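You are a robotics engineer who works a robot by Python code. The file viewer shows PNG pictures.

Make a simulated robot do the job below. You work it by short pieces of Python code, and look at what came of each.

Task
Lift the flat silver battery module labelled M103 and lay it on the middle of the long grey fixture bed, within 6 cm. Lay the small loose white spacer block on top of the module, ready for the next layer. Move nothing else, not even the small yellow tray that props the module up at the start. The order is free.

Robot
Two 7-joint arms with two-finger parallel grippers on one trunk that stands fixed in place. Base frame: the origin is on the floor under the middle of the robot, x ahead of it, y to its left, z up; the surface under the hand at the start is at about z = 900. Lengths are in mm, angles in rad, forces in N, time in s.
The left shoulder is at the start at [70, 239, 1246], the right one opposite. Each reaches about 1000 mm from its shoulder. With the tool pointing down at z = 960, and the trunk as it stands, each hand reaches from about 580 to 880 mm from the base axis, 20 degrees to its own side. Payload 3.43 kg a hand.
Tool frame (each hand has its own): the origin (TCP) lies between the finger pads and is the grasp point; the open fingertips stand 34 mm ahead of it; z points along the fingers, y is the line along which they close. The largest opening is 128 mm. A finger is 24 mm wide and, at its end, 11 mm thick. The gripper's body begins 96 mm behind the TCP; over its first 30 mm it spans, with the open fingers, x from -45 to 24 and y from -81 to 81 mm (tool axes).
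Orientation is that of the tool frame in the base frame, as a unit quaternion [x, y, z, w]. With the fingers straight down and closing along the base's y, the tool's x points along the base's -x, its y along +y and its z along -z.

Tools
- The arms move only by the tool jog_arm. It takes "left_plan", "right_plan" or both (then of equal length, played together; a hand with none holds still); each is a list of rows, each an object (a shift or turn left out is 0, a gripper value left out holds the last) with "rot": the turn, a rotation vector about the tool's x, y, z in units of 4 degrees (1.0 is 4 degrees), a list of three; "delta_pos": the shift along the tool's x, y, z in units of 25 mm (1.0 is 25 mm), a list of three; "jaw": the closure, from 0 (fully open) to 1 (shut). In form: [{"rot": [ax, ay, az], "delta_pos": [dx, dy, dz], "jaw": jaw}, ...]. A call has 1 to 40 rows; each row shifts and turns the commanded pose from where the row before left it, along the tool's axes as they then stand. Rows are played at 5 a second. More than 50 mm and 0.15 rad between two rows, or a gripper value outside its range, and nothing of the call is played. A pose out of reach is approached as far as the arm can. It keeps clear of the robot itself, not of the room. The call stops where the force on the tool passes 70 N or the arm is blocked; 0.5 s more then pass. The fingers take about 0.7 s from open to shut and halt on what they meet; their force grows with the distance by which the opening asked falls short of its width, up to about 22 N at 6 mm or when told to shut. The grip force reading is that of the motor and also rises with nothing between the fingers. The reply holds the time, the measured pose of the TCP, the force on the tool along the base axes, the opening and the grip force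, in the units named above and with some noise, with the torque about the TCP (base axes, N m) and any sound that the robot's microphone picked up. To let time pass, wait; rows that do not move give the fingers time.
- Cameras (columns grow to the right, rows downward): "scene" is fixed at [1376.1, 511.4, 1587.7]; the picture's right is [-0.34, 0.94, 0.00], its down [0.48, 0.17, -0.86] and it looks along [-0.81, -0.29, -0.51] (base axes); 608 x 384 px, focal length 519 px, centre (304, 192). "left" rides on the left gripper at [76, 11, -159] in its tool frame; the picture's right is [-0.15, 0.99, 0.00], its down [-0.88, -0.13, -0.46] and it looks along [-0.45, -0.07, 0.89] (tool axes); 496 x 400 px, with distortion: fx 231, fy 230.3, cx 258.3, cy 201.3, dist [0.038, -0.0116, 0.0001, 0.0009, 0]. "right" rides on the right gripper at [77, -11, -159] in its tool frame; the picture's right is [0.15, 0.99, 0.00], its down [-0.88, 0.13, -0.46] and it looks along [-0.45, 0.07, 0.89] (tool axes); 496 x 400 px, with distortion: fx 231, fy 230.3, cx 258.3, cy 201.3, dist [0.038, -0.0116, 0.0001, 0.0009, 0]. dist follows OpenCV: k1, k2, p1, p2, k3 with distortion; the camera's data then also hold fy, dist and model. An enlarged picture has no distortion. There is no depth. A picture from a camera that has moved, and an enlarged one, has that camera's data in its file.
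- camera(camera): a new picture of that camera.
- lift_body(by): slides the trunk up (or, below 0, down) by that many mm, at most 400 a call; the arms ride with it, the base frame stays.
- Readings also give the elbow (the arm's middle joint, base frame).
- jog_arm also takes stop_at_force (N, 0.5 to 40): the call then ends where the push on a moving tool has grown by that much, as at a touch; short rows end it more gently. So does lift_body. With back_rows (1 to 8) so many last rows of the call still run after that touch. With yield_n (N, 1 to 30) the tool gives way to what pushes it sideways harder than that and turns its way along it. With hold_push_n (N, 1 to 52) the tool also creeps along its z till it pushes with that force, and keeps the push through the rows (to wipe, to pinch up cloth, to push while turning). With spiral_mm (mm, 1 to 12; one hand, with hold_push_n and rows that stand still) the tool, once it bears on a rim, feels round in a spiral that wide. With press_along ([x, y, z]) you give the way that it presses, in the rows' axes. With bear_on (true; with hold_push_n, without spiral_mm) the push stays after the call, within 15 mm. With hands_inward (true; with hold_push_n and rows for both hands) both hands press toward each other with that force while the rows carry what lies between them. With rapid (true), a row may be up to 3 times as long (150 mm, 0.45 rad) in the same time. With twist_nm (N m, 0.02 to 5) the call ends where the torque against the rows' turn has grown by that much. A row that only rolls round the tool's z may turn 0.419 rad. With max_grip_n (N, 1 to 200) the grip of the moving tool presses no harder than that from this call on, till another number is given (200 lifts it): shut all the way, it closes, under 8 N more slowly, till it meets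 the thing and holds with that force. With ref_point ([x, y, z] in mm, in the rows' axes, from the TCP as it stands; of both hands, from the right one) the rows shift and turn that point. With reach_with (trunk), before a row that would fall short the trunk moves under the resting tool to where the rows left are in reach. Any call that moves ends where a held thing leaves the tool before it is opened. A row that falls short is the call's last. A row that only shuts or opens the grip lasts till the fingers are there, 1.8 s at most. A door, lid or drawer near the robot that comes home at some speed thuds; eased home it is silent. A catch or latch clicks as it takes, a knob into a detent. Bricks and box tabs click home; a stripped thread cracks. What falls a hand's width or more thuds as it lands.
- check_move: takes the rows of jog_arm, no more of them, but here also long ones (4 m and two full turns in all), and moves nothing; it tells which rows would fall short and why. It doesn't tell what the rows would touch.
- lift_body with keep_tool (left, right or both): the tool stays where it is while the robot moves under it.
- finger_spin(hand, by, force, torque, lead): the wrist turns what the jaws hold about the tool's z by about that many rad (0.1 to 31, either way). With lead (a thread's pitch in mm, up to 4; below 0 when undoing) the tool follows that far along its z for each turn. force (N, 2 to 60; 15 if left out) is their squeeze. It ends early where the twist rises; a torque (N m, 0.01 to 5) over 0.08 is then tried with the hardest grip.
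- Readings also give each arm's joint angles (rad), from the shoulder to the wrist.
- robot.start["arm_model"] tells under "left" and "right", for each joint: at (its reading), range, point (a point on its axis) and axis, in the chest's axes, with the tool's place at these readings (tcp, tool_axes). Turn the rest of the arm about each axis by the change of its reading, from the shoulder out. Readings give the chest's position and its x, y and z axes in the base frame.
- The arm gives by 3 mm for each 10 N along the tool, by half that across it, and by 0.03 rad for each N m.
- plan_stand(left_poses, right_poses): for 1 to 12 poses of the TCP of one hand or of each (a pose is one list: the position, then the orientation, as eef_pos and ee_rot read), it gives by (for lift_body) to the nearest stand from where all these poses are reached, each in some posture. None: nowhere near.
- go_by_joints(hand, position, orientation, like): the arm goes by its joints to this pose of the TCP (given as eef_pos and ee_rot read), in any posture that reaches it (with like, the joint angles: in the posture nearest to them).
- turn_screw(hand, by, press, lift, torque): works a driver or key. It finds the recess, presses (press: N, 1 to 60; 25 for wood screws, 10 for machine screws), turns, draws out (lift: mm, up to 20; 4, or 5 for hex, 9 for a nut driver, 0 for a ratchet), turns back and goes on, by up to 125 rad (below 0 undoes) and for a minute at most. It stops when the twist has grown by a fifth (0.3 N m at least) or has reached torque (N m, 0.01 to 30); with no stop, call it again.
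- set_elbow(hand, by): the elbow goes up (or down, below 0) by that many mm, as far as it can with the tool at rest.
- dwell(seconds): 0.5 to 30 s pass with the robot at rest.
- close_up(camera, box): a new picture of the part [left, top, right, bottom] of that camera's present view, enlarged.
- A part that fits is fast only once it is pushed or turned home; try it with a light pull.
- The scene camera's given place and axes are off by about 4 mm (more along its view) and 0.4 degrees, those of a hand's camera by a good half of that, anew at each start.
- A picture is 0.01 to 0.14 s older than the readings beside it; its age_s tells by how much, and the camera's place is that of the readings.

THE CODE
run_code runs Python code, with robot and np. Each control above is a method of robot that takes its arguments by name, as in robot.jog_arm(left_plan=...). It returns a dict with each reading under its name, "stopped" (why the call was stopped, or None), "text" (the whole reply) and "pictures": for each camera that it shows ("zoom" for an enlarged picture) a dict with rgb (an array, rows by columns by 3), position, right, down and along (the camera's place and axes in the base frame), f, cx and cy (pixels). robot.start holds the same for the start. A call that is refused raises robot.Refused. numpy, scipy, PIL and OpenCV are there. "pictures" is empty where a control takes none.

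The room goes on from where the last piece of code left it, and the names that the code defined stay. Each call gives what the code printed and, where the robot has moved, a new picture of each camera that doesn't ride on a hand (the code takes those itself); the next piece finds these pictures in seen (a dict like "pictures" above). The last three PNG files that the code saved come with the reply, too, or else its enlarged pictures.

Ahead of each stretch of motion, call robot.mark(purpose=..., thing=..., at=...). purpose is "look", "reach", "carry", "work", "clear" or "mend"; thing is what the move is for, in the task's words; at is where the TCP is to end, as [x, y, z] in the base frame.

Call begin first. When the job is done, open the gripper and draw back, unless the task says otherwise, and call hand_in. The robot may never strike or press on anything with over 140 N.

Request:
begin()

```text
The code runs in /workdir/runs/start0.
t: 0.0
left_eef_pos: [449.1, 551.0, 1253.3]
left_ee_rot: [-0.001, 1.0, 0.0, -0.001]
left_contact_force: [-0.1, -0.5, 0.4]
left_moment: [0.03, 0.06, 0.0]
left_finger_gap: 128.0
left_grip_force: 0.0
left_joint angles: [-0.077, 2.04, 0.286, 1.752, 2.066, -1.662, 0.293]
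left_elbow: [116.9, 616.3, 1448.9]
right_eef_pos: [672.3, -28.5, 1232.2]
right_ee_rot: [0.0, 1.0, 0.0, -0.001]
right_contact_force: [0.3, 0.2, 0.0]
right_moment: [0.02, -0.02, 0.0]
right_finger_gap: 128.1
right_grip_force: 0.0
right_joint angles: [1.899, 0.204, -1.511, 1.194, -1.314, 1.801, -2.114]
right_elbow: [472.8, -294.8, 1388.1]
trunk travel left (down, up): [-726.0, 214.0]
chest position: [4.7, 2.2, 1245.4]
chest axes: [[1.0, 0.0002, -0.0037], [-0.0002, 1.0, -0.0019], [0.0037, 0.0019, 1.0]]
at 0 s; pictures: scene
```

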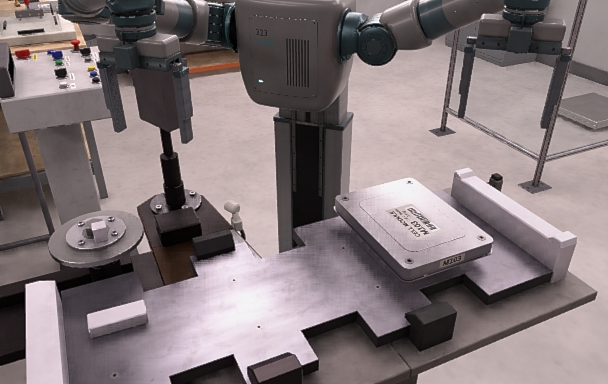

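```python
from PIL import Image
import json
print(robot.start.keys())
print(json.dumps(robot.start['arm_model'], default=lambda o: np.asarray(o).tolist()))
P={}
for c in ['scene','left','right']:
    r=robot.camera(camera=c)
    p=r['pictures'][c]; P[c]=p
    print(c,{k:(v if k!='rgb' else v.shape) for k,v in p.items()})
    im=Image.fromarray(p['rgb']); im=im.resize((im.width*2,im.height*2),Image.LANCZOS); im.save(f'{c}0.png')
```

```text
dict_keys(['stopped', 'text', 't', 'left_eef_pos', 'left_ee_rot', 'left_contact_force', 'left_moment', 'left_finger_gap', 'left_grip_force', 'left_joint angles', 'left_elbow', 'right_eef_pos', 'right_ee_rot', 'right_contact_force', 'right_moment', 'right_finger_gap', 'right_grip_force', 'right_joint angles', 'right_elbow', 'trunk travel left (down, up)', 'chest position', 'chest axes', 'pictures', 'arm_model'])
{"left": {"at": [-0.0761, 2.03994, 0.28571, 1.75301, 2.06699, -1.66138, 0.29322], "range": [[-1.15192, 2.96706], [-0.40143, 2.56563], [-2.56563, 2.56563], [0.03491, 2.51327], [-2.86234, 2.86234], [-2.00713, 2.00713], [-3.00197, 3.00197]], "point": [[65.4, 161.0, 0.9], [65.4, 237.1, 1.0], [69.6, 351.6, 59.2], [111.3, 614.7, 200.9], [220.8, 611.6, 226.8], [438.9, 545.9, 248.8], [439.3, 546.1, 193.8]], "axis": [[0.0, -1.0, -0.0019], [0.9974, 0.0001, -0.0724], [-0.0327, -0.8911, -0.4527], [0.2191, 0.4355, -0.8731], [-0.9531, 0.287, -0.096], [-0.2879, -0.9576, -0.0047], [-0.0066, -0.0029, 1.0]], "slides": [false, false, false, false, false, false, false], "tcp": [440.5, 546.6, 12.8], "tool_axes": [[-1.0, -0.0011, -0.0066], [-0.0011, 1.0, 0.0029], [0.0066, 0.0029, -1.0]]}, "right": {"at": [1.89979, 0.20473, -1.51093, 1.19328, -1.31406, 1.80101, -2.11359], "range": [[-1.15192, 2.96706], [-0.40143, 2.56563], [-2.56563, 2.56563], [0.03491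, 2.51327], [-2.86234, 2.86234], [-2.00713, 2.00713], [-3.00197, 3.00197]], "point": [[65.4, -165.6, 0.3], [65.4, -241.8, 0.2], [184.4, -268.0, 41.2], [467.5, -297.2, 141.0], [547.5, -225.4, 174.4], [662.3, -34.7, 227.8], [662.6, -34.5, 172.8]], "axis": [[0.0, -1.0, -0.0019], [0.3265, 0.0018, -0.9452], [0.9255, -0.2038, 0.3193], [-0.3374, -0.0604, 0.9394], [0.5013, 0.8332, 0.2336], [-0.8564, 0.5164, -0.004], [0.0063, 0.0026, -1.0]], "slides": [false, false, false, false, false, false, false], "tcp": [663.7, -34.1, -8.2], "tool_axes": [[-1.0, -0.0003, -0.0063], [-0.0003, 1.0, 0.0026], [0.0063, 0.0026, -1.0]]}}
scene {'position': array([1376.1,  511.4, 1587.7]), 'right': array([-0.3416,  0.9398,  0.    ]), 'down': array([ 0.4807,  0.1748, -0.8593]), 'along': array([-0.8076, -0.2936, -0.5115]), 'f': 519.3, 'cx': 304.0, 'cy': 192.0, 'age_s': 0.028, 'rgb': (384, 608, 3)}
left {'position': array([ 372.9,  563. , 1411.8]), 'right': array([ 0.1456,  0.9893, -0.0011]), 'down': array([ 0.8809, -0.1292,  0.4552]), 'along': array([ 0.4502, -0.0673, -0.8904]), 'f': 231.0, 'cx': 258.3, 'cy': 201.3, 'fy': 230.3, 'dist': array([ 0.038 , -0.0116,  0.0001,  0.0009,  0.    ]), 'model': 'radial', 'age_s': 0.035, 'rgb': (400, 496, 3)}
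right {'position': array([ 596.2,  -40.8, 1391.1]), 'right': array([-0.1458,  0.9894, -0.0015]), 'down': array([0.881 , 0.1305, 0.4546]), 'along': array([ 0.45  ,  0.0648, -0.8907]), 'f': 231.0, 'cx': 258.3, 'cy': 201.3, 'fy': 230.3, 'dist': array([ 0.038 , -0.0116,  0.0001,  0.0009,  0.    ]), 'model': 'radial', 'age_s': 0.033, 'rgb': (400, 496, 3)}
at 0 s; pictures: scene0.png, left0.png, right0.png
```

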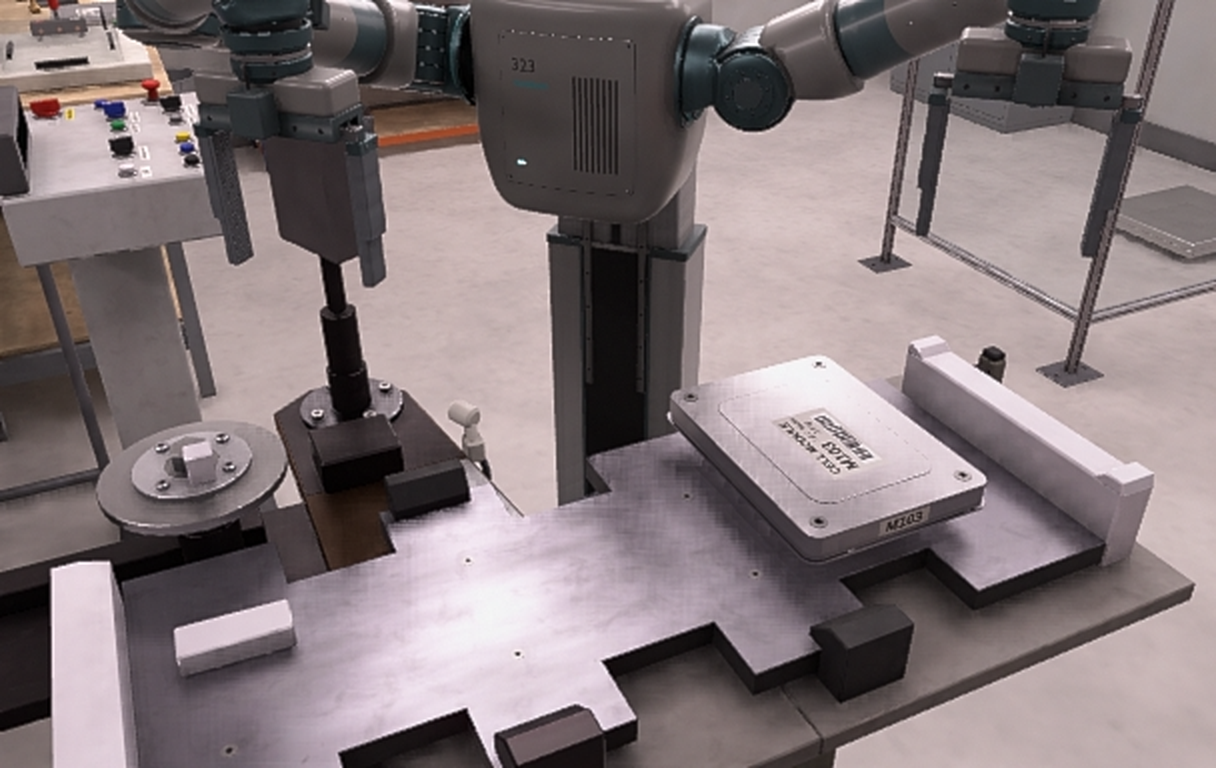

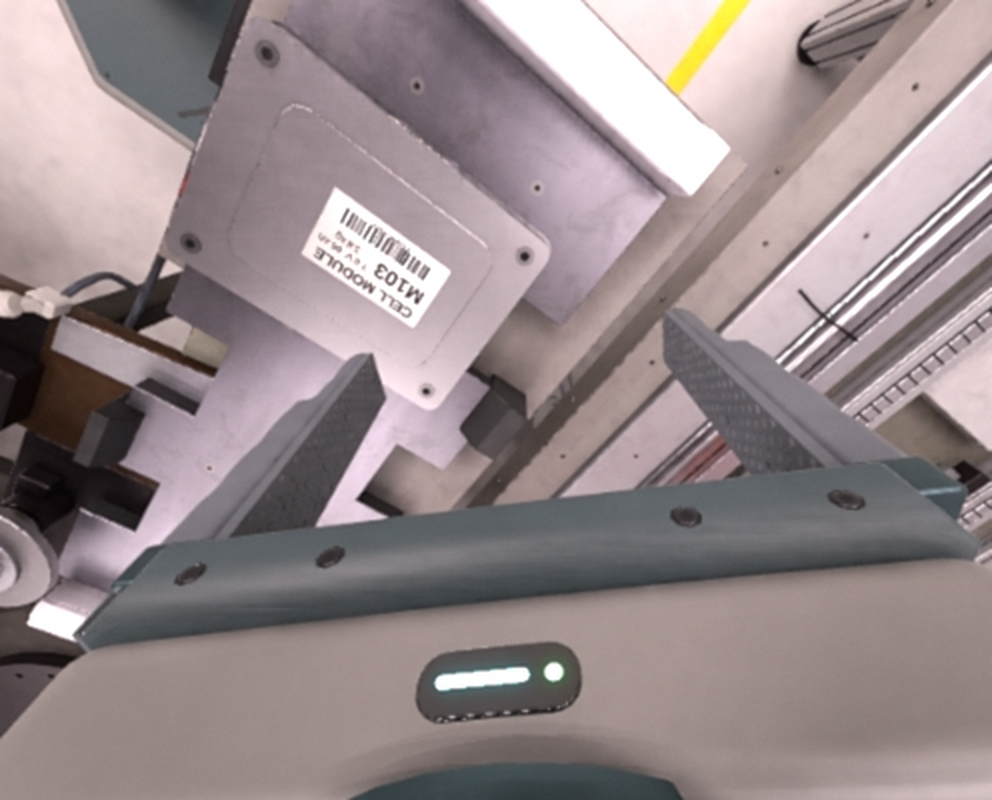

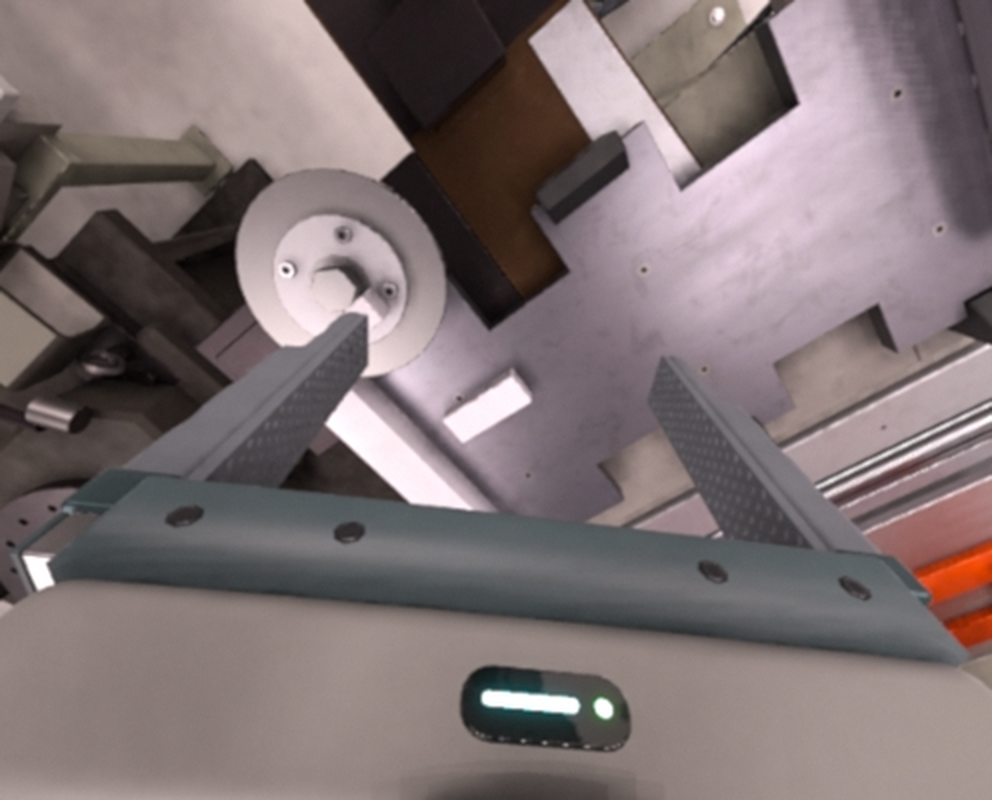

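```python
Z={}
def zoom(cam,box,name):
    r=robot.close_up(camera=cam,box=box)
    p=r['pictures']['zoom']; Z[name]=p
    Image.fromarray(p['rgb']).save(name+'.png')
    print(name,{k:(v if k!='rgb' else v.shape) for k,v in p.items()})
    return p
zoom('left',[140,85,235,170],'z_label')
zoom('scene',[325,160,515,300],'z_mod')
zoom('left',[70,0,290,215],'z_modL');
```

```text
z_label {'position': array([ 372.9,  563. , 1411.8]), 'right': array([ 0.1456,  0.9893, -0.0011]), 'down': array([ 0.8809, -0.1292,  0.4552]), 'along': array([ 0.4502, -0.0673, -0.8904]), 'f': 1077.7, 'cx': 575.5, 'cy': 539.2, 'age_s': 0.035, 'rgb': (394, 496, 3)}
z_mod {'position': array([1376.1,  511.4, 1587.7]), 'right': array([-0.3416,  0.9398,  0.    ]), 'down': array([ 0.4807,  0.1748, -0.8593]), 'along': array([-0.8076, -0.2936, -0.5115]), 'f': 1424.2, 'cx': -14.2, 'cy': 87.8, 'age_s': 0.028, 'rgb': (384, 608, 3)}
z_modL {'position': array([ 372.9,  563. , 1411.8]), 'right': array([ 0.1456,  0.9893, -0.0011]), 'down': array([ 0.8809, -0.1292,  0.4552]), 'along': array([ 0.4502, -0.0673, -0.8904]), 'f': 431.1, 'cx': 391.0, 'cy': 368.6, 'age_s': 0.035, 'rgb': (394, 496, 3)}
at 0 s; pictures: z_label.png, z_mod.png, z_modL.png
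```

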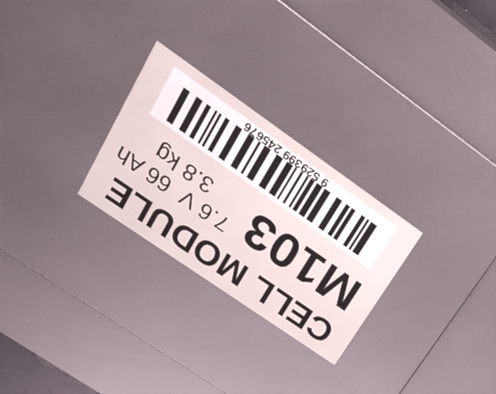

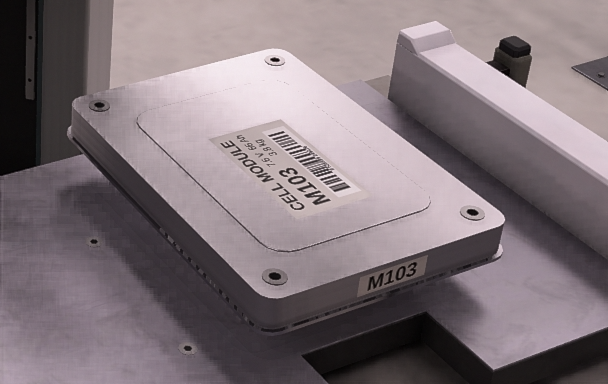

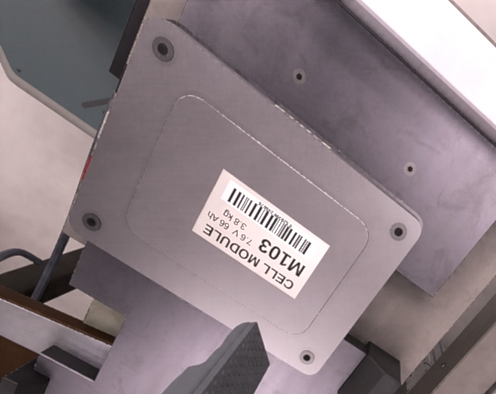

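```python
import cv2
from scipy.spatial.transform import Rotation as R
from PIL import ImageDraw
def ray(p,u,v):
    if 'dist' in p and p.get('dist') is not None:
        K=np.array([[p['f'],0,p['cx']],[0,p.get('fy',p['f']),p['cy']],[0,0,1]])
        x,y=cv2.undistortPoints(np.array([[[u,v]]],float),K,np.array(p['dist']))[0,0]
    else:
        x=(u-p['cx'])/p['f']; y=(v-p['cy'])/p.get('fy',p['f'])
    d=x*np.array(p['right'])+y*np.array(p['down'])+np.array(p['along'])
    return np.array(p['position'],float),d/np.linalg.norm(d)
def proj(p,X):
    X=np.atleast_2d(np.array(X,float))-np.array(p['position'])
    c=np.stack([X@np.array(p['right']),X@np.array(p['down']),X@np.array(p['along'])],1)
    x=c[:,0]/c[:,2]; y=c[:,1]/c[:,2]
    if 'dist' in p and p.get('dist') is not None:
        k1,k2,p1,p2,k3=p['dist']; r2=x*x+y*y; f=1+k1*r2+k2*r2**2+k3*r2**3
        x,y=x*f+2*p1*x*y+p2*(r2+2*x*x), y*f+p1*(r2+2*y*y)+2*p2*x*y
    return np.stack([x*p['f']+p['cx'],y*p.get('fy',p['f'])+p['cy']],1)
def tri(*obs):
    A=np.zeros((3,3));b=np.zeros(3);rs=[]
    for p,u,v in obs:
        o,d=ray(p,u,v); M=np.eye(3)-np.outer(d,d); A+=M;b+=M@o; rs.append((o,M))
    X=np.linalg.solve(A,b)
    return X,[float(np.linalg.norm(M@(X-o))) for o,M in rs]
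def onz(p,u,v,z):
    o,d=ray(p,u,v); return o+d*(z-o[2])/d[2]
np.set_printoptions(precision=1,suppress=True)
for nm,a,b in [('A',(99.5,105),(91,221)),('B',(275,61),(162.5,48.5)),('C',(472.5,212.5),(398.5,232)),('D',(274.5,275.5),(307,357))]:
    print(nm,tri((Z['z_mod'],*a),(Z['z_modL'],*b)))
zoom('scene',[325,185,425,290],'z_mod_l')
zoom('scene',[400,215,510,295],'z_mod_f')
zoom('scene',[20,260,180,384],'z_sp');
```

```text
A (array([392.7, 256.9, 966.9]), [2.8037092326711255, 2.8037092326709994])
B (array([271. , 381.4, 968.7]), [2.5285299608691716, 2.5285299608691716])
C (array([447. , 557.8, 969.8]), [1.2731892861357295, 1.273189286135794])
D (array([569.1, 434.2, 967.2]), [2.3120558170278294, 2.312055817027834])
z_mod_l {'position': array([1376.1,  511.4, 1587.7]), 'right': array([-0.3,  0.9,  0. ]), 'down': array([ 0.5,  0.2, -0.9]), 'along': array([-0.8, -0.3, -0.5]), 'f': 1899.0, 'cx': 44.3, 'cy': 25.6, 'age_s': 0.028, 'rgb': (384, 608, 3)}
z_mod_f {'position': array([1376.1,  511.4, 1587.7]), 'right': array([-0.3,  0.9,  0. ]), 'down': array([ 0.5,  0.2, -0.9]), 'along': array([-0.8, -0.3, -0.5]), 'f': 2492.4, 'cx': -420.8, 'cy': -110.4, 'age_s': 0.028, 'rgb': (384, 608, 3)}
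z_sp {'position': array([1376.1,  511.4, 1587.7]), 'right': array([-0.3,  0.9,  0. ]), 'down': array([ 0.5,  0.2, -0.9]), 'along': array([-0.8, -0.3, -0.5]), 'f': 1608.0, 'cx': 935.7, 'cy': -210.6, 'age_s': 0.028, 'rgb': (384, 608, 3)}
at 0 s; pictures: z_mod_l.png, z_mod_f.png, z_sp.png
```

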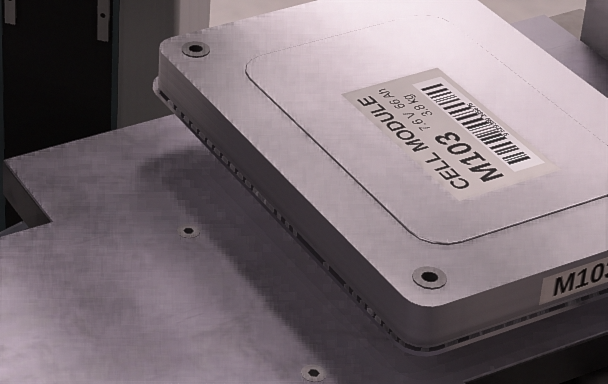

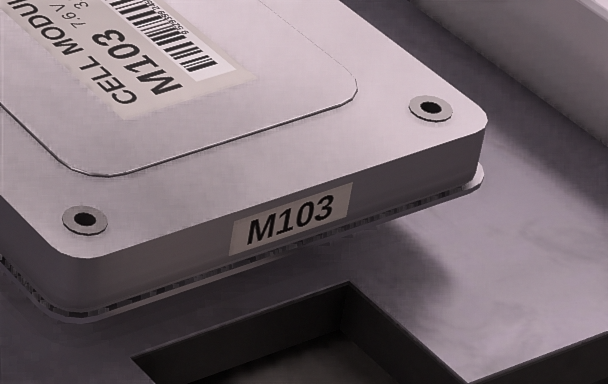

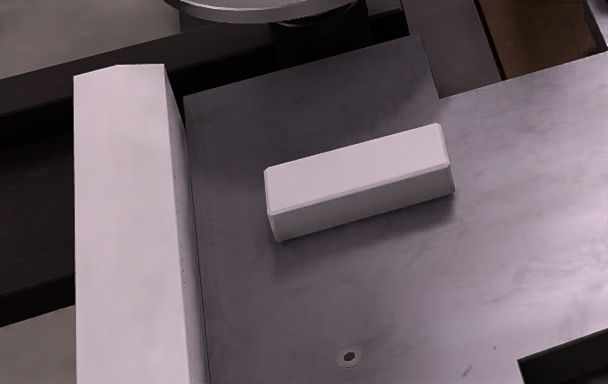

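```python
S=P['scene'];L=P['left'];Rr=P['right']
def h(u,v): return (u/2-0.25,v/2-0.25)
print('hole1',tri((S,*h(468,560)),(Rr,*h(644,270)),(L,*h(209,467))))
print('hole2',tri((S,*h(518,653)),(Rr,*h(705,369))))
print('hole3',tri((S,*h(687,496)),(Rr,*h(897,93))))
print('hole4',tri((S,*h(755,574)),(Rr,*h(939,229))))
print('hole5',tri((S,*h(229,750)),(Rr,*h(528,475))))
def ortho(p,z,x0=100,x1=1150,y0=-350,y1=800,s=1.0):
    xs=np.arange(x1,x0,-s); ys=np.arange(y1,y0,-s)
    Xg,Yg=np.meshgrid(xs,ys,indexing='ij')
    pts=np.stack([Xg.ravel(),Yg.ravel(),np.full(Xg.size,z)],1)
    uv=proj(p,pts).astype(np.float32)
    im=cv2.remap(p['rgb'],uv[:,0].reshape(Xg.shape),uv[:,1].reshape(Xg.shape),cv2.INTER_CUBIC)
    im=Image.fromarray(im); d=ImageDraw.Draw(im)
    for x in range(int(np.ceil(x0/100)*100),x1,100):
        d.line([(0,(x1-x)/s),(im.width,(x1-x)/s)],fill=(0,255,0)); d.text((2,(x1-x)/s),f'x{x}',fill=(255,255,0))
    for y in range(int(np.ceil(y0/100)*100),y1,100):
        d.line([((y1-y)/s,0),((y1-y)/s,im.height)],fill=(0,255,0)); d.text(((y1-y)/s+2,2),f'y{y}',fill=(255,255,0))
    return im
ortho(S,900).save('o_s.png');ortho(L,900).save('o_l.png');ortho(Rr,900).save('o_r.png')
```

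```text
hole1 (array([668.7, 103.7, 900.3]), [3.190803467475415, 3.435425824173436, 3.253700474410273])
hole2 (array([767.4, 201.4, 902.6]), [2.2190934025984164, 2.2190934025983937])
hole3 (array([493.9, 278.6, 902.9]), [3.679881195445826, 3.6798811954458226])
hole4 (array([592.2, 376.9, 901.9]), [3.7137565782289546, 3.713756578228954])
hole5 (array([943.7,  25. , 901.8]), [1.3958758619936635, 1.3958758619934855])
at 0 s; pictures: o_s.png, o_l.png, o_r.png
```

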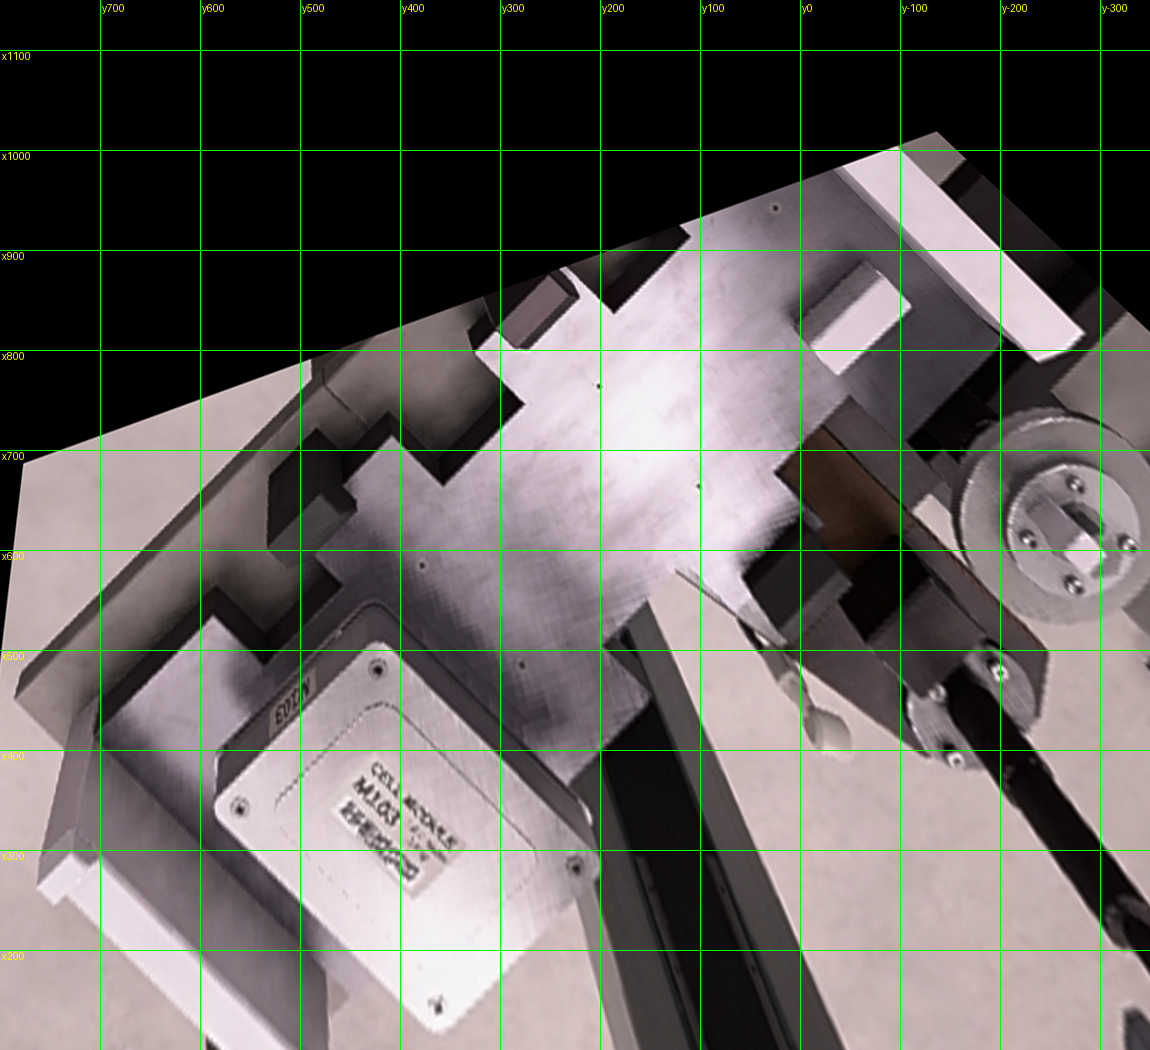

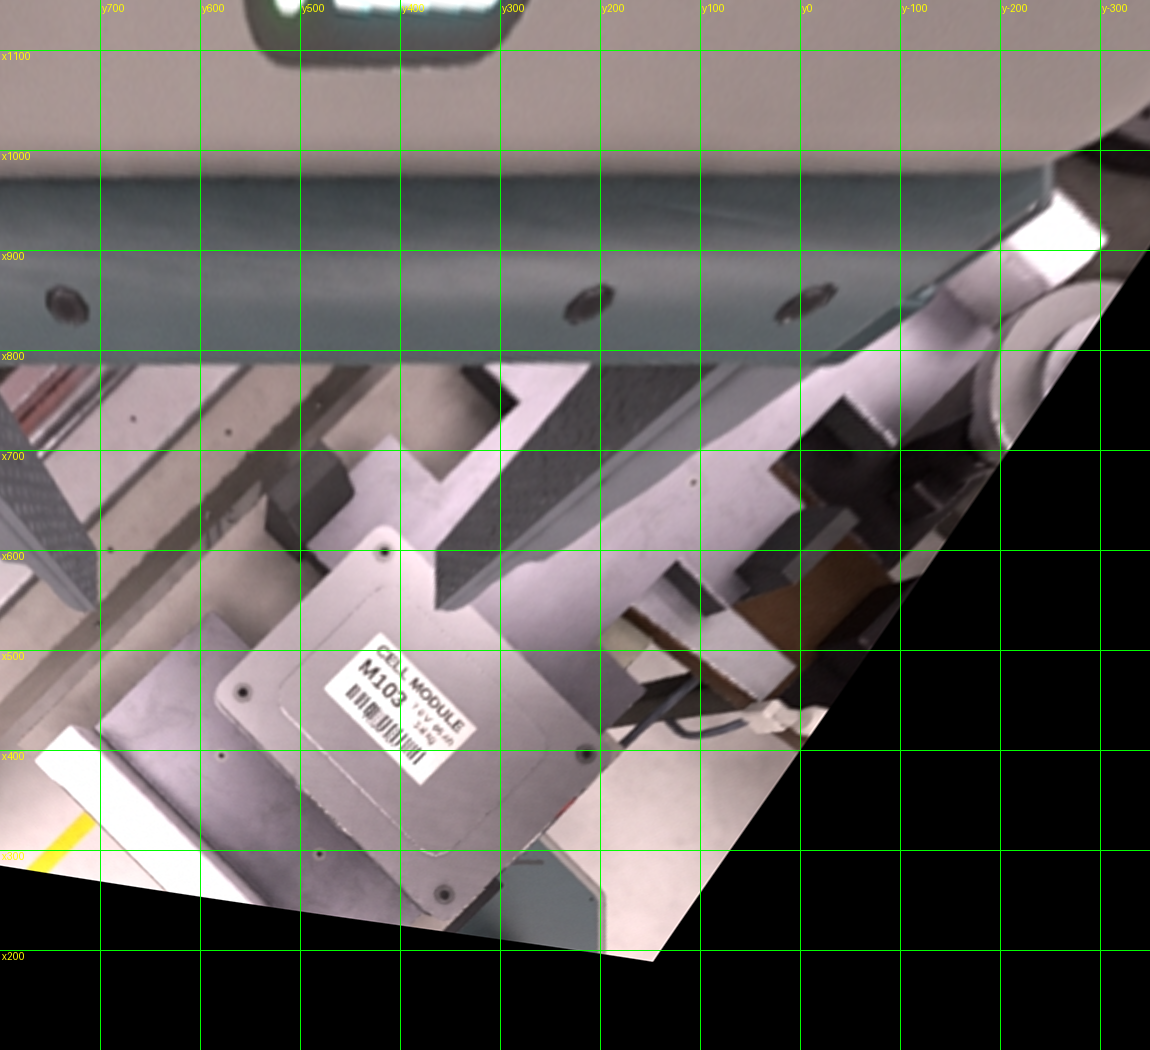

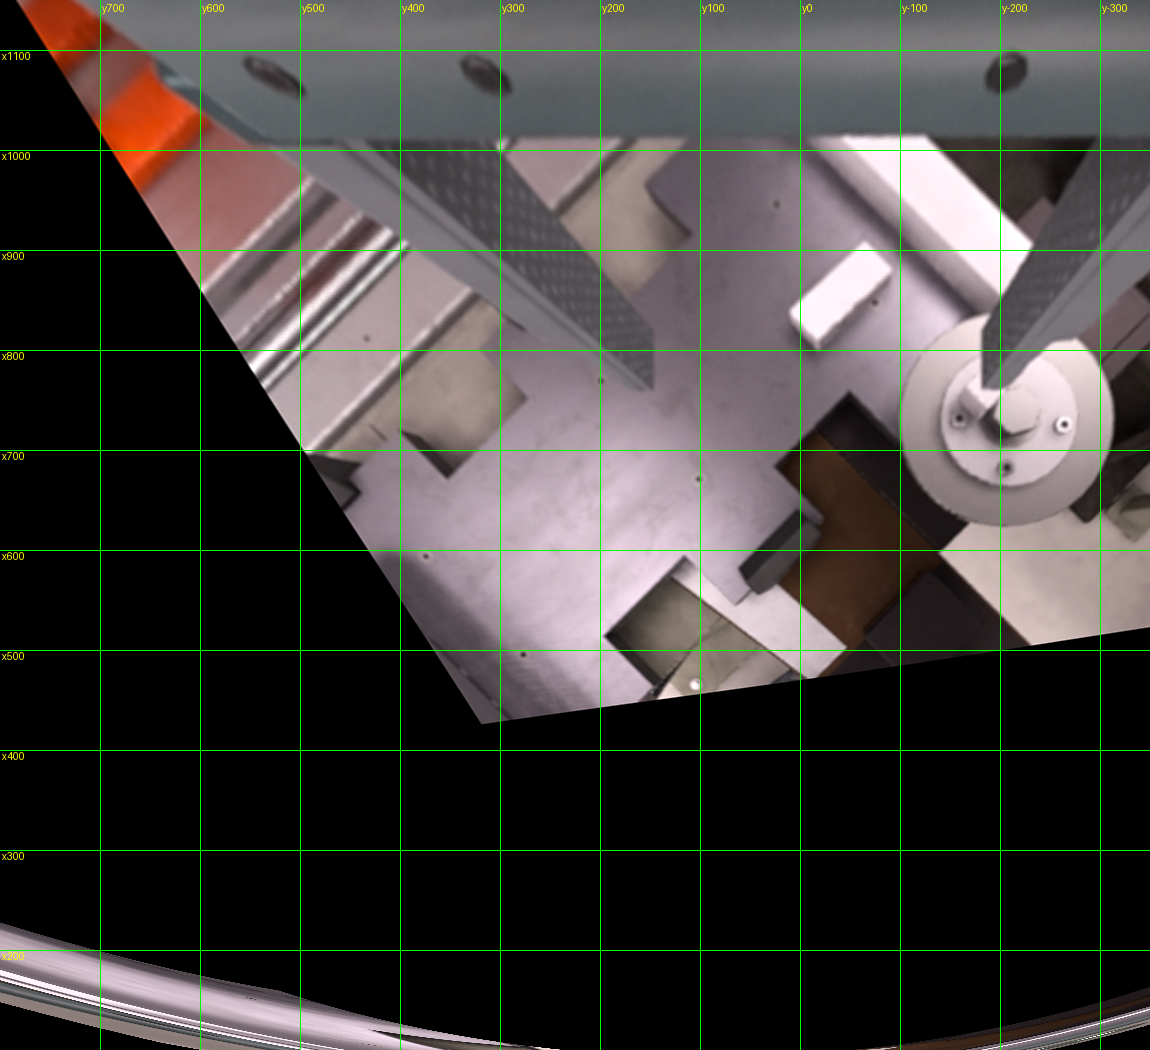

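```python
zoom('scene',[70,0,260,240],'z_post')
zoom('scene',[450,0,608,140],'z_lh')
zoom('left',[120,155,215,235],'z_fing');
```

```text
z_post {'position': array([1376.1,  511.4, 1587.7]), 'right': array([-0.3,  0.9,  0. ]), 'down': array([ 0.5,  0.2, -0.9]), 'along': array([-0.8, -0.3, -0.5]), 'f': 830.8, 'cx': 486.4, 'cy': 307.2, 'age_s': 0.028, 'rgb': (384, 608, 3)}
z_lh {'position': array([1376.1,  511.4, 1587.7]), 'right': array([-0.3,  0.9,  0. ]), 'down': array([ 0.5,  0.2, -0.9]), 'along': array([-0.8, -0.3, -0.5]), 'f': 1424.2, 'cx': -225.8, 'cy': 526.6, 'age_s': 0.028, 'rgb': (384, 608, 3)}
z_fing {'position': array([ 372.9,  563. , 1411.8]), 'right': array([ 0.1,  1. , -0. ]), 'down': array([ 0.9, -0.1,  0.5]), 'along': array([ 0.5, -0.1, -0.9]), 'f': 1136.6, 'cx': 690.9, 'cy': 227.9, 'age_s': 0.035, 'rgb': (394, 496, 3)}
at 0 s; pictures: z_post.png, z_lh.png, z_fing.png
```

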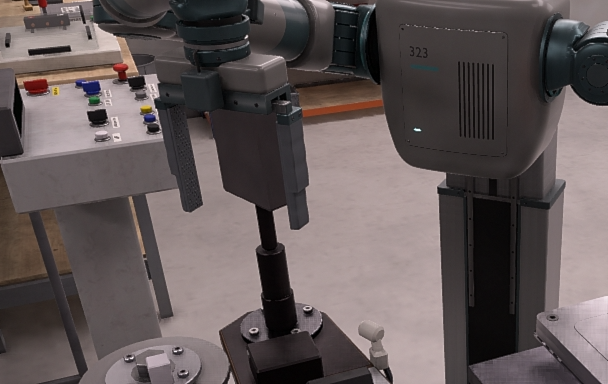

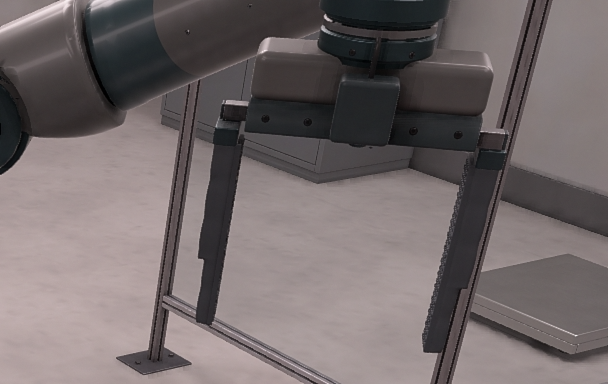

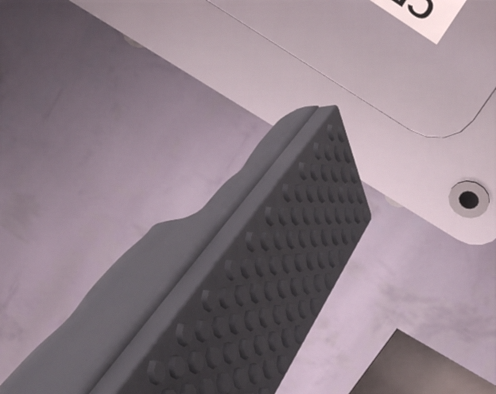

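```python
zoom('scene',[120,170,270,280],'z_foot')
zoom('right',[150,0,330,130],'z_footR')
zoom('scene',[110,30,220,150],'z_box');
```

```text
z_foot {'position': array([1376.1,  511.4, 1587.7]), 'right': array([-0.3,  0.9,  0. ]), 'down': array([ 0.5,  0.2, -0.9]), 'along': array([-0.8, -0.3, -0.5]), 'f': 1812.7, 'cx': 684.5, 'cy': 76.8, 'age_s': 0.028, 'rgb': (384, 608, 3)}
z_footR {'position': array([ 596.2,  -40.8, 1391.1]), 'right': array([-0.1,  1. , -0. ]), 'down': array([0.9, 0.1, 0.5]), 'along': array([ 0.5,  0.1, -0.9]), 'f': 642.1, 'cx': 298.2, 'cy': 559.6, 'age_s': 0.033, 'rgb': (394, 496, 3)}
z_box {'position': array([1376.1,  511.4, 1587.7]), 'right': array([-0.3,  0.9,  0. ]), 'down': array([ 0.5,  0.2, -0.9]), 'along': array([-0.8, -0.3, -0.5]), 'f': 1661.6, 'cx': 748.8, 'cy': 518.4, 'age_s': 0.028, 'rgb': (384, 608, 3)}
at 0 s; pictures: z_foot.png, z_footR.png, z_box.png
```

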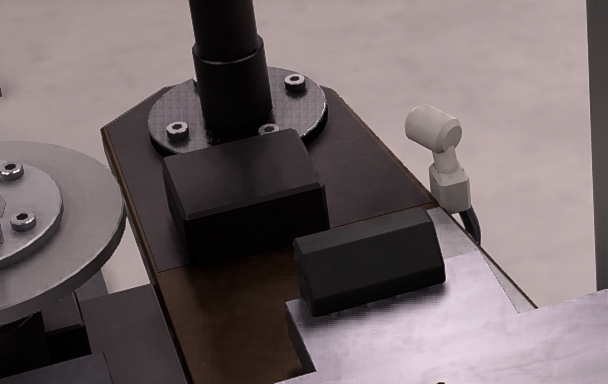

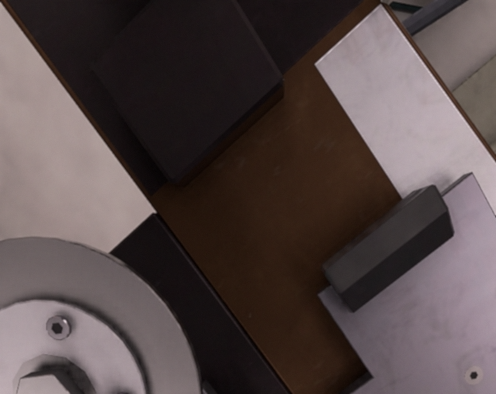

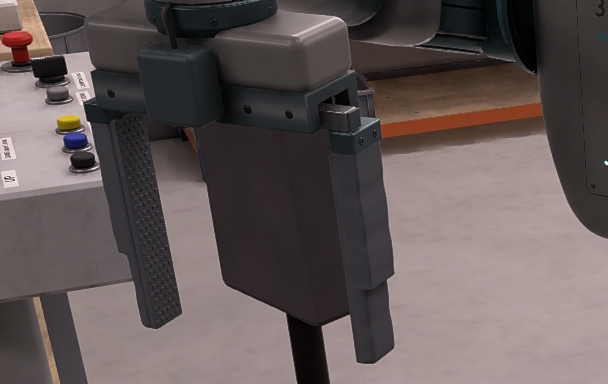

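```python
F=Z['z_foot'];FR=Z['z_footR']
print('box',tri((F,184,216),(FR,172,181)),tri((F,322,186),(FR,282,83)))
print('plate',tri((F,160,270),(FR,153,193)))
print('wedge',tri((F,297,237),(FR,322,264)),tri((F,425,207),(FR,432,185)),tri((F,312,316),(FR,353,311)))
print('disc',tri((S,*h(222,437)),(Rr,*h(344,234))),tri((S,*h(228,467)),(Rr,*h(389,290))))
for z in (860,870,880,890):
    c=onz(F,237,118,z); print(z,c)
    for nm,(u,v) in dict(boxbottom=(305,320),top=(290,120)).items():
        o,d=ray(Z['z_box'],u,v); t=((c[:2]-o[:2])@d[:2])/(d[:2]@d[:2]); print('   ',nm,o+t*d)
U=np.array([1,-1,0])/2**.5; V=np.array([1,1,0])/2**.5; C0=np.array([630.5,240.1,0])
def uv(X): X=np.array(X,float); return np.array([(X-C0)@U,(X-C0)@V,X[2]])
def xyz(u,v,z): return C0+u*U+v*V+np.array([0,0,z])
zoom('scene',[440,160,608,300],'z_end')
zoom('left',[215,0,385,135],'z_endL')
zoom('right',[190,160,300,250],'z_spR');
```

```text
box (array([ 578.5, -126.3,  906.4]), [1.0827504218352246, 1.0827504218353896]) (array([515.6, -61.7, 904.2]), [2.097273519957975, 2.0972735199578576])
plate (array([ 586.4, -147. ,  862.9]), [1.195743075806923, 1.195743075806993])
wedge (array([610.8, -21.5, 936.8]), [2.6423584783184535, 2.6423584783184655]) (array([557.3,  38.1, 937.6]), [3.0504920046501973, 3.050492004650266]) (array([639.9,   4.5, 904.9]), [0.38097091951527984, 0.38097091951514567])
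disc (array([ 666.4, -174.8,  987.5]), [0.0325459829865257, 0.03254598298631023]) (array([ 707.1, -137.5,  985.6]), [0.7115607333168552, 0.711560733316815])
860 [ 399.9 -203.4  860. ]
    boxbottom [ 399.3 -202.5 1071.5]
    top [ 393.4 -194.3 1225.4]
870 [ 413.4 -193.6  870. ]
    boxbottom [ 412.7 -192.7 1078.6]
    top [ 406.9 -184.6 1230.4]
880 [ 426.8 -183.8  880. ]
    boxbottom [ 426.1 -182.9 1085.7]
    top [ 420.4 -174.9 1235.4]
890 [ 440.2 -174.   890. ]
    boxbottom [ 439.5 -173.1 1092.8]
    top [ 433.9 -165.2 1240.3]
z_end {'position': array([1376.1,  511.4, 1587.7]), 'right': array([-0.3,  0.9,  0. ]), 'down': array([ 0.5,  0.2, -0.9]), 'along': array([-0.8, -0.3, -0.5]), 'f': 1424.2, 'cx': -225.8, 'cy': 87.8, 'age_s': 0.028, 'rgb': (384, 608, 3)}
z_endL {'position': array([ 372.9,  563. , 1411.8]), 'right': array([ 0.1,  1. , -0. ]), 'down': array([ 0.9, -0.1,  0.5]), 'along': array([ 0.5, -0.1, -0.9]), 'f': 681.5, 'cx': 127.3, 'cy': 585.2, 'age_s': 0.035, 'rgb': (394, 496, 3)}
z_spR {'position': array([ 596.2,  -40.8, 1391.1]), 'right': array([-0.1,  1. , -0. ]), 'down': array([0.9, 0.1, 0.5]), 'along': array([ 0.5,  0.1, -0.9]), 'f': 1009.7, 'cx': 305.8, 'cy': 180.9, 'age_s': 0.033, 'rgb': (394, 496, 3)}
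at 0 s; pictures: z_end.png, z_endL.png, z_spR.png
```

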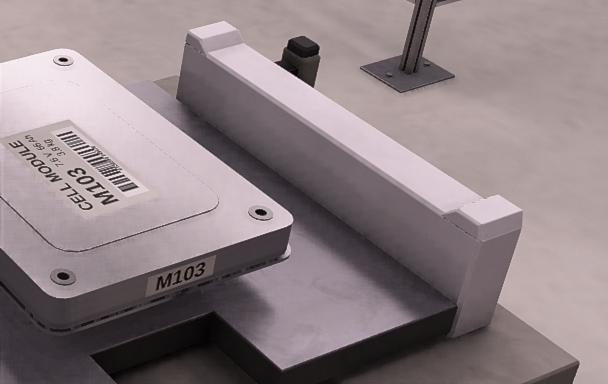

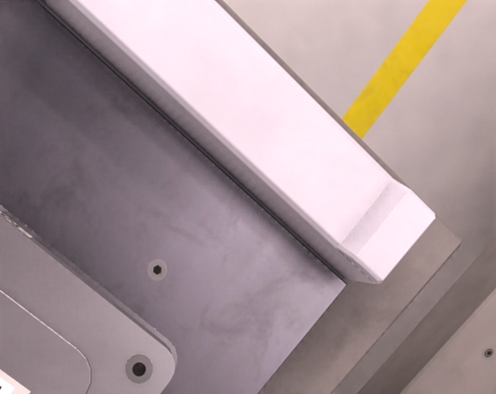

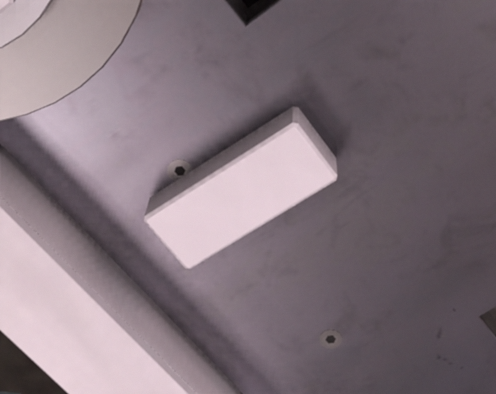

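```python
E=Z['z_end'];EL=Z['z_endL'];SP=Z['z_sp'];SR=Z['z_spR']
def t2(nm,*o):
    X,e=tri(*o); print(nm,X,'uv',uv(X),np.round(e,1)); return X
t2('endblk top in',(E,481,226),(EL,381,281))
t2('endblk top out',(E,522,210),(EL,435,213))
t2('bed corner',(E,456,304),(EL,346,284))
t2('sp a',(SP,265,168),(SR,146,217))
t2('sp b',(SP,439,124),(SR,295,122))
t2('sp c',(SP,449,164),(SR,337,177))
t2('sp d',(SP,269,213),(SR,187,268))
t2('hole5',(SP,349,357),(SR,330,339))
print('hole6',uv(onz(SR,179,170,901)))
print('bed right end',uv(onz(SP,184,97,901)),uv(onz(SP,205,380,901)),uv(onz(SP,418,36,901)))
print('sp bottom',uv(onz(SP,277,241,901)),uv(onz(SP,454,192,901)),uv(onz(SR,297,107,901)))
zoom('scene',[385,235,445,290],'z_c1')
zoom('scene',[455,220,510,270],'z_c2')
zoom('left',[70,0,170,140],'z_c3');
```

```text
endblk top in [417.3 706.6 974.6] uv [-480.6  179.2  974.6] [0.3 0.3]
endblk top out [386.3 735.9 975. ] uv [-523.3  177.9  975. ] [0.4 0.4]
bed corner [422.7 705.4 906.3] uv [-475.9  182.1  906.3] [0.1 0.1]
sp a [864.4 -86.7 925.8] uv [396.5 -65.7 925.8] [0.5 0.5]
sp b [798.6 -15.8 924.9] uv [299.9 -62.1 924.9] [1.6 1.6]
sp c [825.8  10.  925.6] uv [300.8 -24.6 925.6] [1.6 1.6]
sp d [892.4 -61.8 925.5] uv [398.7 -28.3 925.5] [1.3 1.3]
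hole5 [944.3  25.6 901.4] uv [373.6  70.2 901.4] [1.6 1.6]
hole6 [375.5 -68.9 901. ]
bed right end [ 438.5 -182.9  901. ] [441.4  54.3 901. ] [ 294.2 -181.7  901. ]
sp bottom [397.8 -30.5 901. ] [299.6 -26.9 901. ] [302.  -60.3 901. ]
z_c1 {'position': array([1376.1,  511.4, 1587.7]), 'right': array([-0.3,  0.9,  0. ]), 'down': array([ 0.5,  0.2, -0.9]), 'along': array([-0.8, -0.3, -0.5]), 'f': 3625.4, 'cx': -471.0, 'cy': -300.2, 'age_s': 0.028, 'rgb': (384, 608, 3)}
z_c2 {'position': array([1376.1,  511.4, 1587.7]), 'right': array([-0.3,  0.9,  0. ]), 'down': array([ 0.5,  0.2, -0.9]), 'along': array([-0.8, -0.3, -0.5]), 'f': 3987.9, 'cx': -1066.9, 'cy': -215.0, 'age_s': 0.028, 'rgb': (384, 608, 3)}
z_c3 {'position': array([ 372.9,  563. , 1411.8]), 'right': array([ 0.1,  1. , -0. ]), 'down': array([ 0.9, -0.1,  0.5]), 'along': array([ 0.5, -0.1, -0.9]), 'f': 665.0, 'cx': 638.3, 'cy': 567.8, 'age_s': 0.035, 'rgb': (394, 496, 3)}
at 0 s; pictures: z_c1.png, z_c2.png, z_c3.png
```

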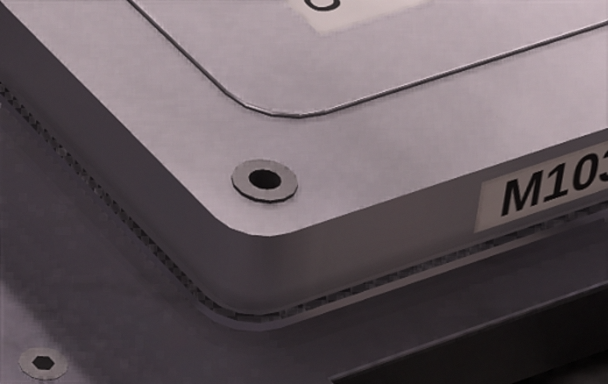

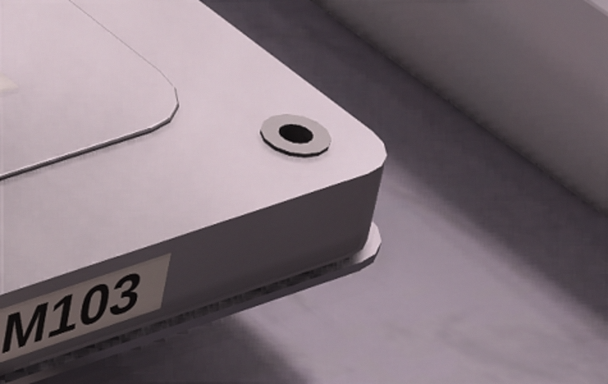

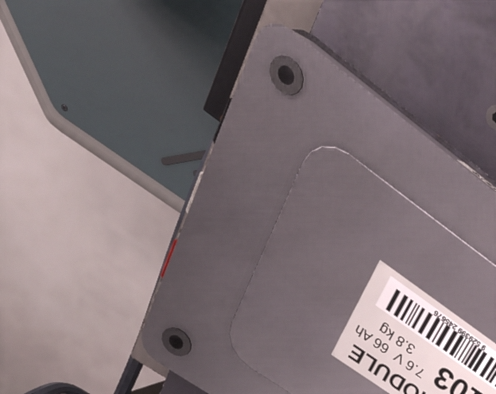

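```python
from scipy.optimize import least_squares
obs={
'A':[('s',Z['z_mod_l'],195.5,48.5),('l',Z['z_c3'],176,342)],
'B':[('s',Z['z_end'],63.5,60),('l',Z['z_c3'],286,75.5)],
'C':[('s',Z['z_c2'],295.5,133.5),('l',EL,139,369)],
'D':[('s',Z['z_c1'],264.5,179.5),('l',Z['z_modL'],307,357)],
'h1':[('s',S,*h(468,560)),('r',FR,474,375),('l',L,*h(209,467))],
'h2':[('s',S,*h(518,653)),('r',Rr,*h(705,369))],
'h3':[('s',Z['z_mod_l'],188.5,230.5),('r',Rr,*h(897,93))],
'h4':[('s',Z['z_c1'],43,362),('r',Rr,*h(939,229))],
'h5':[('s',SP,349,357),('r',SR,330,339)],
'bc':[('s',E,456,306),('l',EL,346,284)],
'sa':[('s',SP,265,168),('r',SR,146,217)],
'sc':[('s',SP,449,164),('r',SR,337,177)],
'sd':[('s',SP,269,213),('r',SR,187,268)],
'e1':[('s',E,481,226),('l',EL,381,281)],
}
names=list(obs)
def adj(p,x):
    q=dict(p); Rm=R.from_rotvec(x[3:6]).as_matrix()
    q['position']=np.array(p['position'])+x[:3]
    for k in ('right','down','along'): q[k]=Rm@np.array(p[k])
    return q
X0=np.array([tri(*[o[1:] for o in obs[n]])[0] for n in names])
ci={'s':0,'l':1,'r':2}
def res(x):
    cams=x[:18].reshape(3,6); X=x[18:].reshape(-1,3); r=[]
    for i,n in enumerate(names):
        for c,p,u,v in obs[n]:
            sig=0.5 if p['f']<600 else 1.0
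            r+=list((proj(adj(p,cams[ci[c]]),X[i])[0]-[u,v])/sig)
    for c,(sp,sr) in zip(range(3),[(3,0.005),(2,0.004),(2,0.004)]):
        r+=list(cams[c,:3]/sp)+list(cams[c,3:]/sr)
    zb=[X[names.index(n),2] for n in ('h1','h2','h3','h4','h5','bc')]
    r+=list((np.array(zb)-np.mean(zb))/0.5)+[(np.mean(zb)-900.5)/2]
    zm=[X[names.index(n),2] for n in 'ABCD']; r+=list((np.array(zm)-np.mean(zm))/0.5)
    return np.array(r)
sol=least_squares(res,np.r_[np.zeros(18),X0.ravel()])
cams=sol.x[:18].reshape(3,6); XX=dict(zip(names,sol.x[18:].reshape(-1,3)))
print(np.round(cams[:,:3],1),np.degrees(cams[:,3:])*10, sol.cost)
for n in names: print(n,XX[n],uv(XX[n]))
def A(p,c): return adj(p,cams[ci[c]])
zt=np.mean([XX[n][2] for n in 'ABCD'])-1
print('top',zt)
c1=A(Z['z_c1'],'s');c2=A(Z['z_c2'],'s');c3=A(Z['z_c3'],'l')
for nm,p,pts in [('c1 +u edge',c1,[(20,20),(200,205)]),('c1 +v edge',c1,[(310,228),(480,180)]),('c2 -u edge',c2,[(220,15),(370,135)]),('c2 +v',c2,[(170,238),(360,178)]),('c3 near',c3,[(246,50),(140,330)]),('c3 -u',c3,[(320,55),(480,180)])]:
    print(nm,[uv(onz(p,*q,zt)) for q in pts])
def onplane(p,u,v,n,d):
    o,r=ray(p,u,v); return o+r*(d-(o-C0)@n)/(r@n)
vv=uv(onz(c1,310,228,zt))[1]
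for q in [(310,228),(305,305),(305,320)]: print(uv(onplane(c1,*q,V,vv)),uv(onplane(c1,*q,V,vv+4)))
for q in [(384,165),(371,222),(366,245),(378,253)]: print(uv(onplane(c2,*q,V,vv-7)))
```

```text
[[-0.2  0.8 -1.8]
 [ 0.8 -1.2  1.4]
 [-0.7  0.8  1.1]] [[-0.7 -2.5 -0.9]
 [ 0.5 -1.1 -0.1]
 [ 2.1  1.2  0.4]] 6.421899541378542
A [396.1 256.4 963.9] [-177.3 -154.3  963.9]
B [272.5 380.8 964. ] [-352.7 -153.7  964. ]
C [449.6 558.  964.2] [-352.7   96.9  964.2]
D [573.3 433.9 963.7] [-177.5   96.6  963.7]
h1 [669.9 105.4 899. ] [123.1 -67.4 899. ]
h2 [768.4 204.4 898.8] [122.8  72.3 898.8]
h3 [493.3 282.4 898.5] [-127.   -67.1  898.5]
h4 [592.4 381.2 898.6] [-126.7   72.8  898.6]
h5 [946.   27.9 898.7] [373.1  73.1 898.7]
bc [425.6 707.3 898.6] [-475.2  185.5  898.6]
sa [865.7 -85.1 922.1] [396.3 -63.6 922.1]
sc [827.1  12.1 922. ] [300.2 -22.2 922. ]
sd [893.8 -60.  922.2] [398.4 -26.  922.2]
e1 [419.9 708.3 968.5] [-480.   182.2  968.5]
top 962.9635280081874
c1 +u edge [array([-156.6,    4. ,  963. ]), array([-155.8,   97.4,  963. ])]
c1 +v edge [array([-176.9,  118.2,  963. ]), array([-231. ,  121.1,  963. ])]
c2 -u edge [array([-373.5,   43.2,  963. ]), array([-371.4,  104.5,  963. ])]
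c2 +v [array([-294.1,  117.1,  963. ]), array([-355.7,  118. ,  963. ])]
c3 near [array([-350.3, -176.1,  963. ]), array([-170.3, -175.8,  963. ])]
c3 -u [array([-372.2, -142.9,  963. ]), array([-373.1,  -42.8,  963. ])]
[-176.9  118.2  963. ] [-173.5  122.2  967.1]
[-178.9  118.2  935.5] [-175.4  122.2  939.8]
[-179.6  118.2  929.9] [-176.2  122.2  934.2]
[-371.3  111.2  957.7]
[-371.3  111.2  938.9]
[-371.4  111.2  931.2]
[-376.5  111.2  926.8]
at 0 s; pictures: none, as the robot has not moved
```

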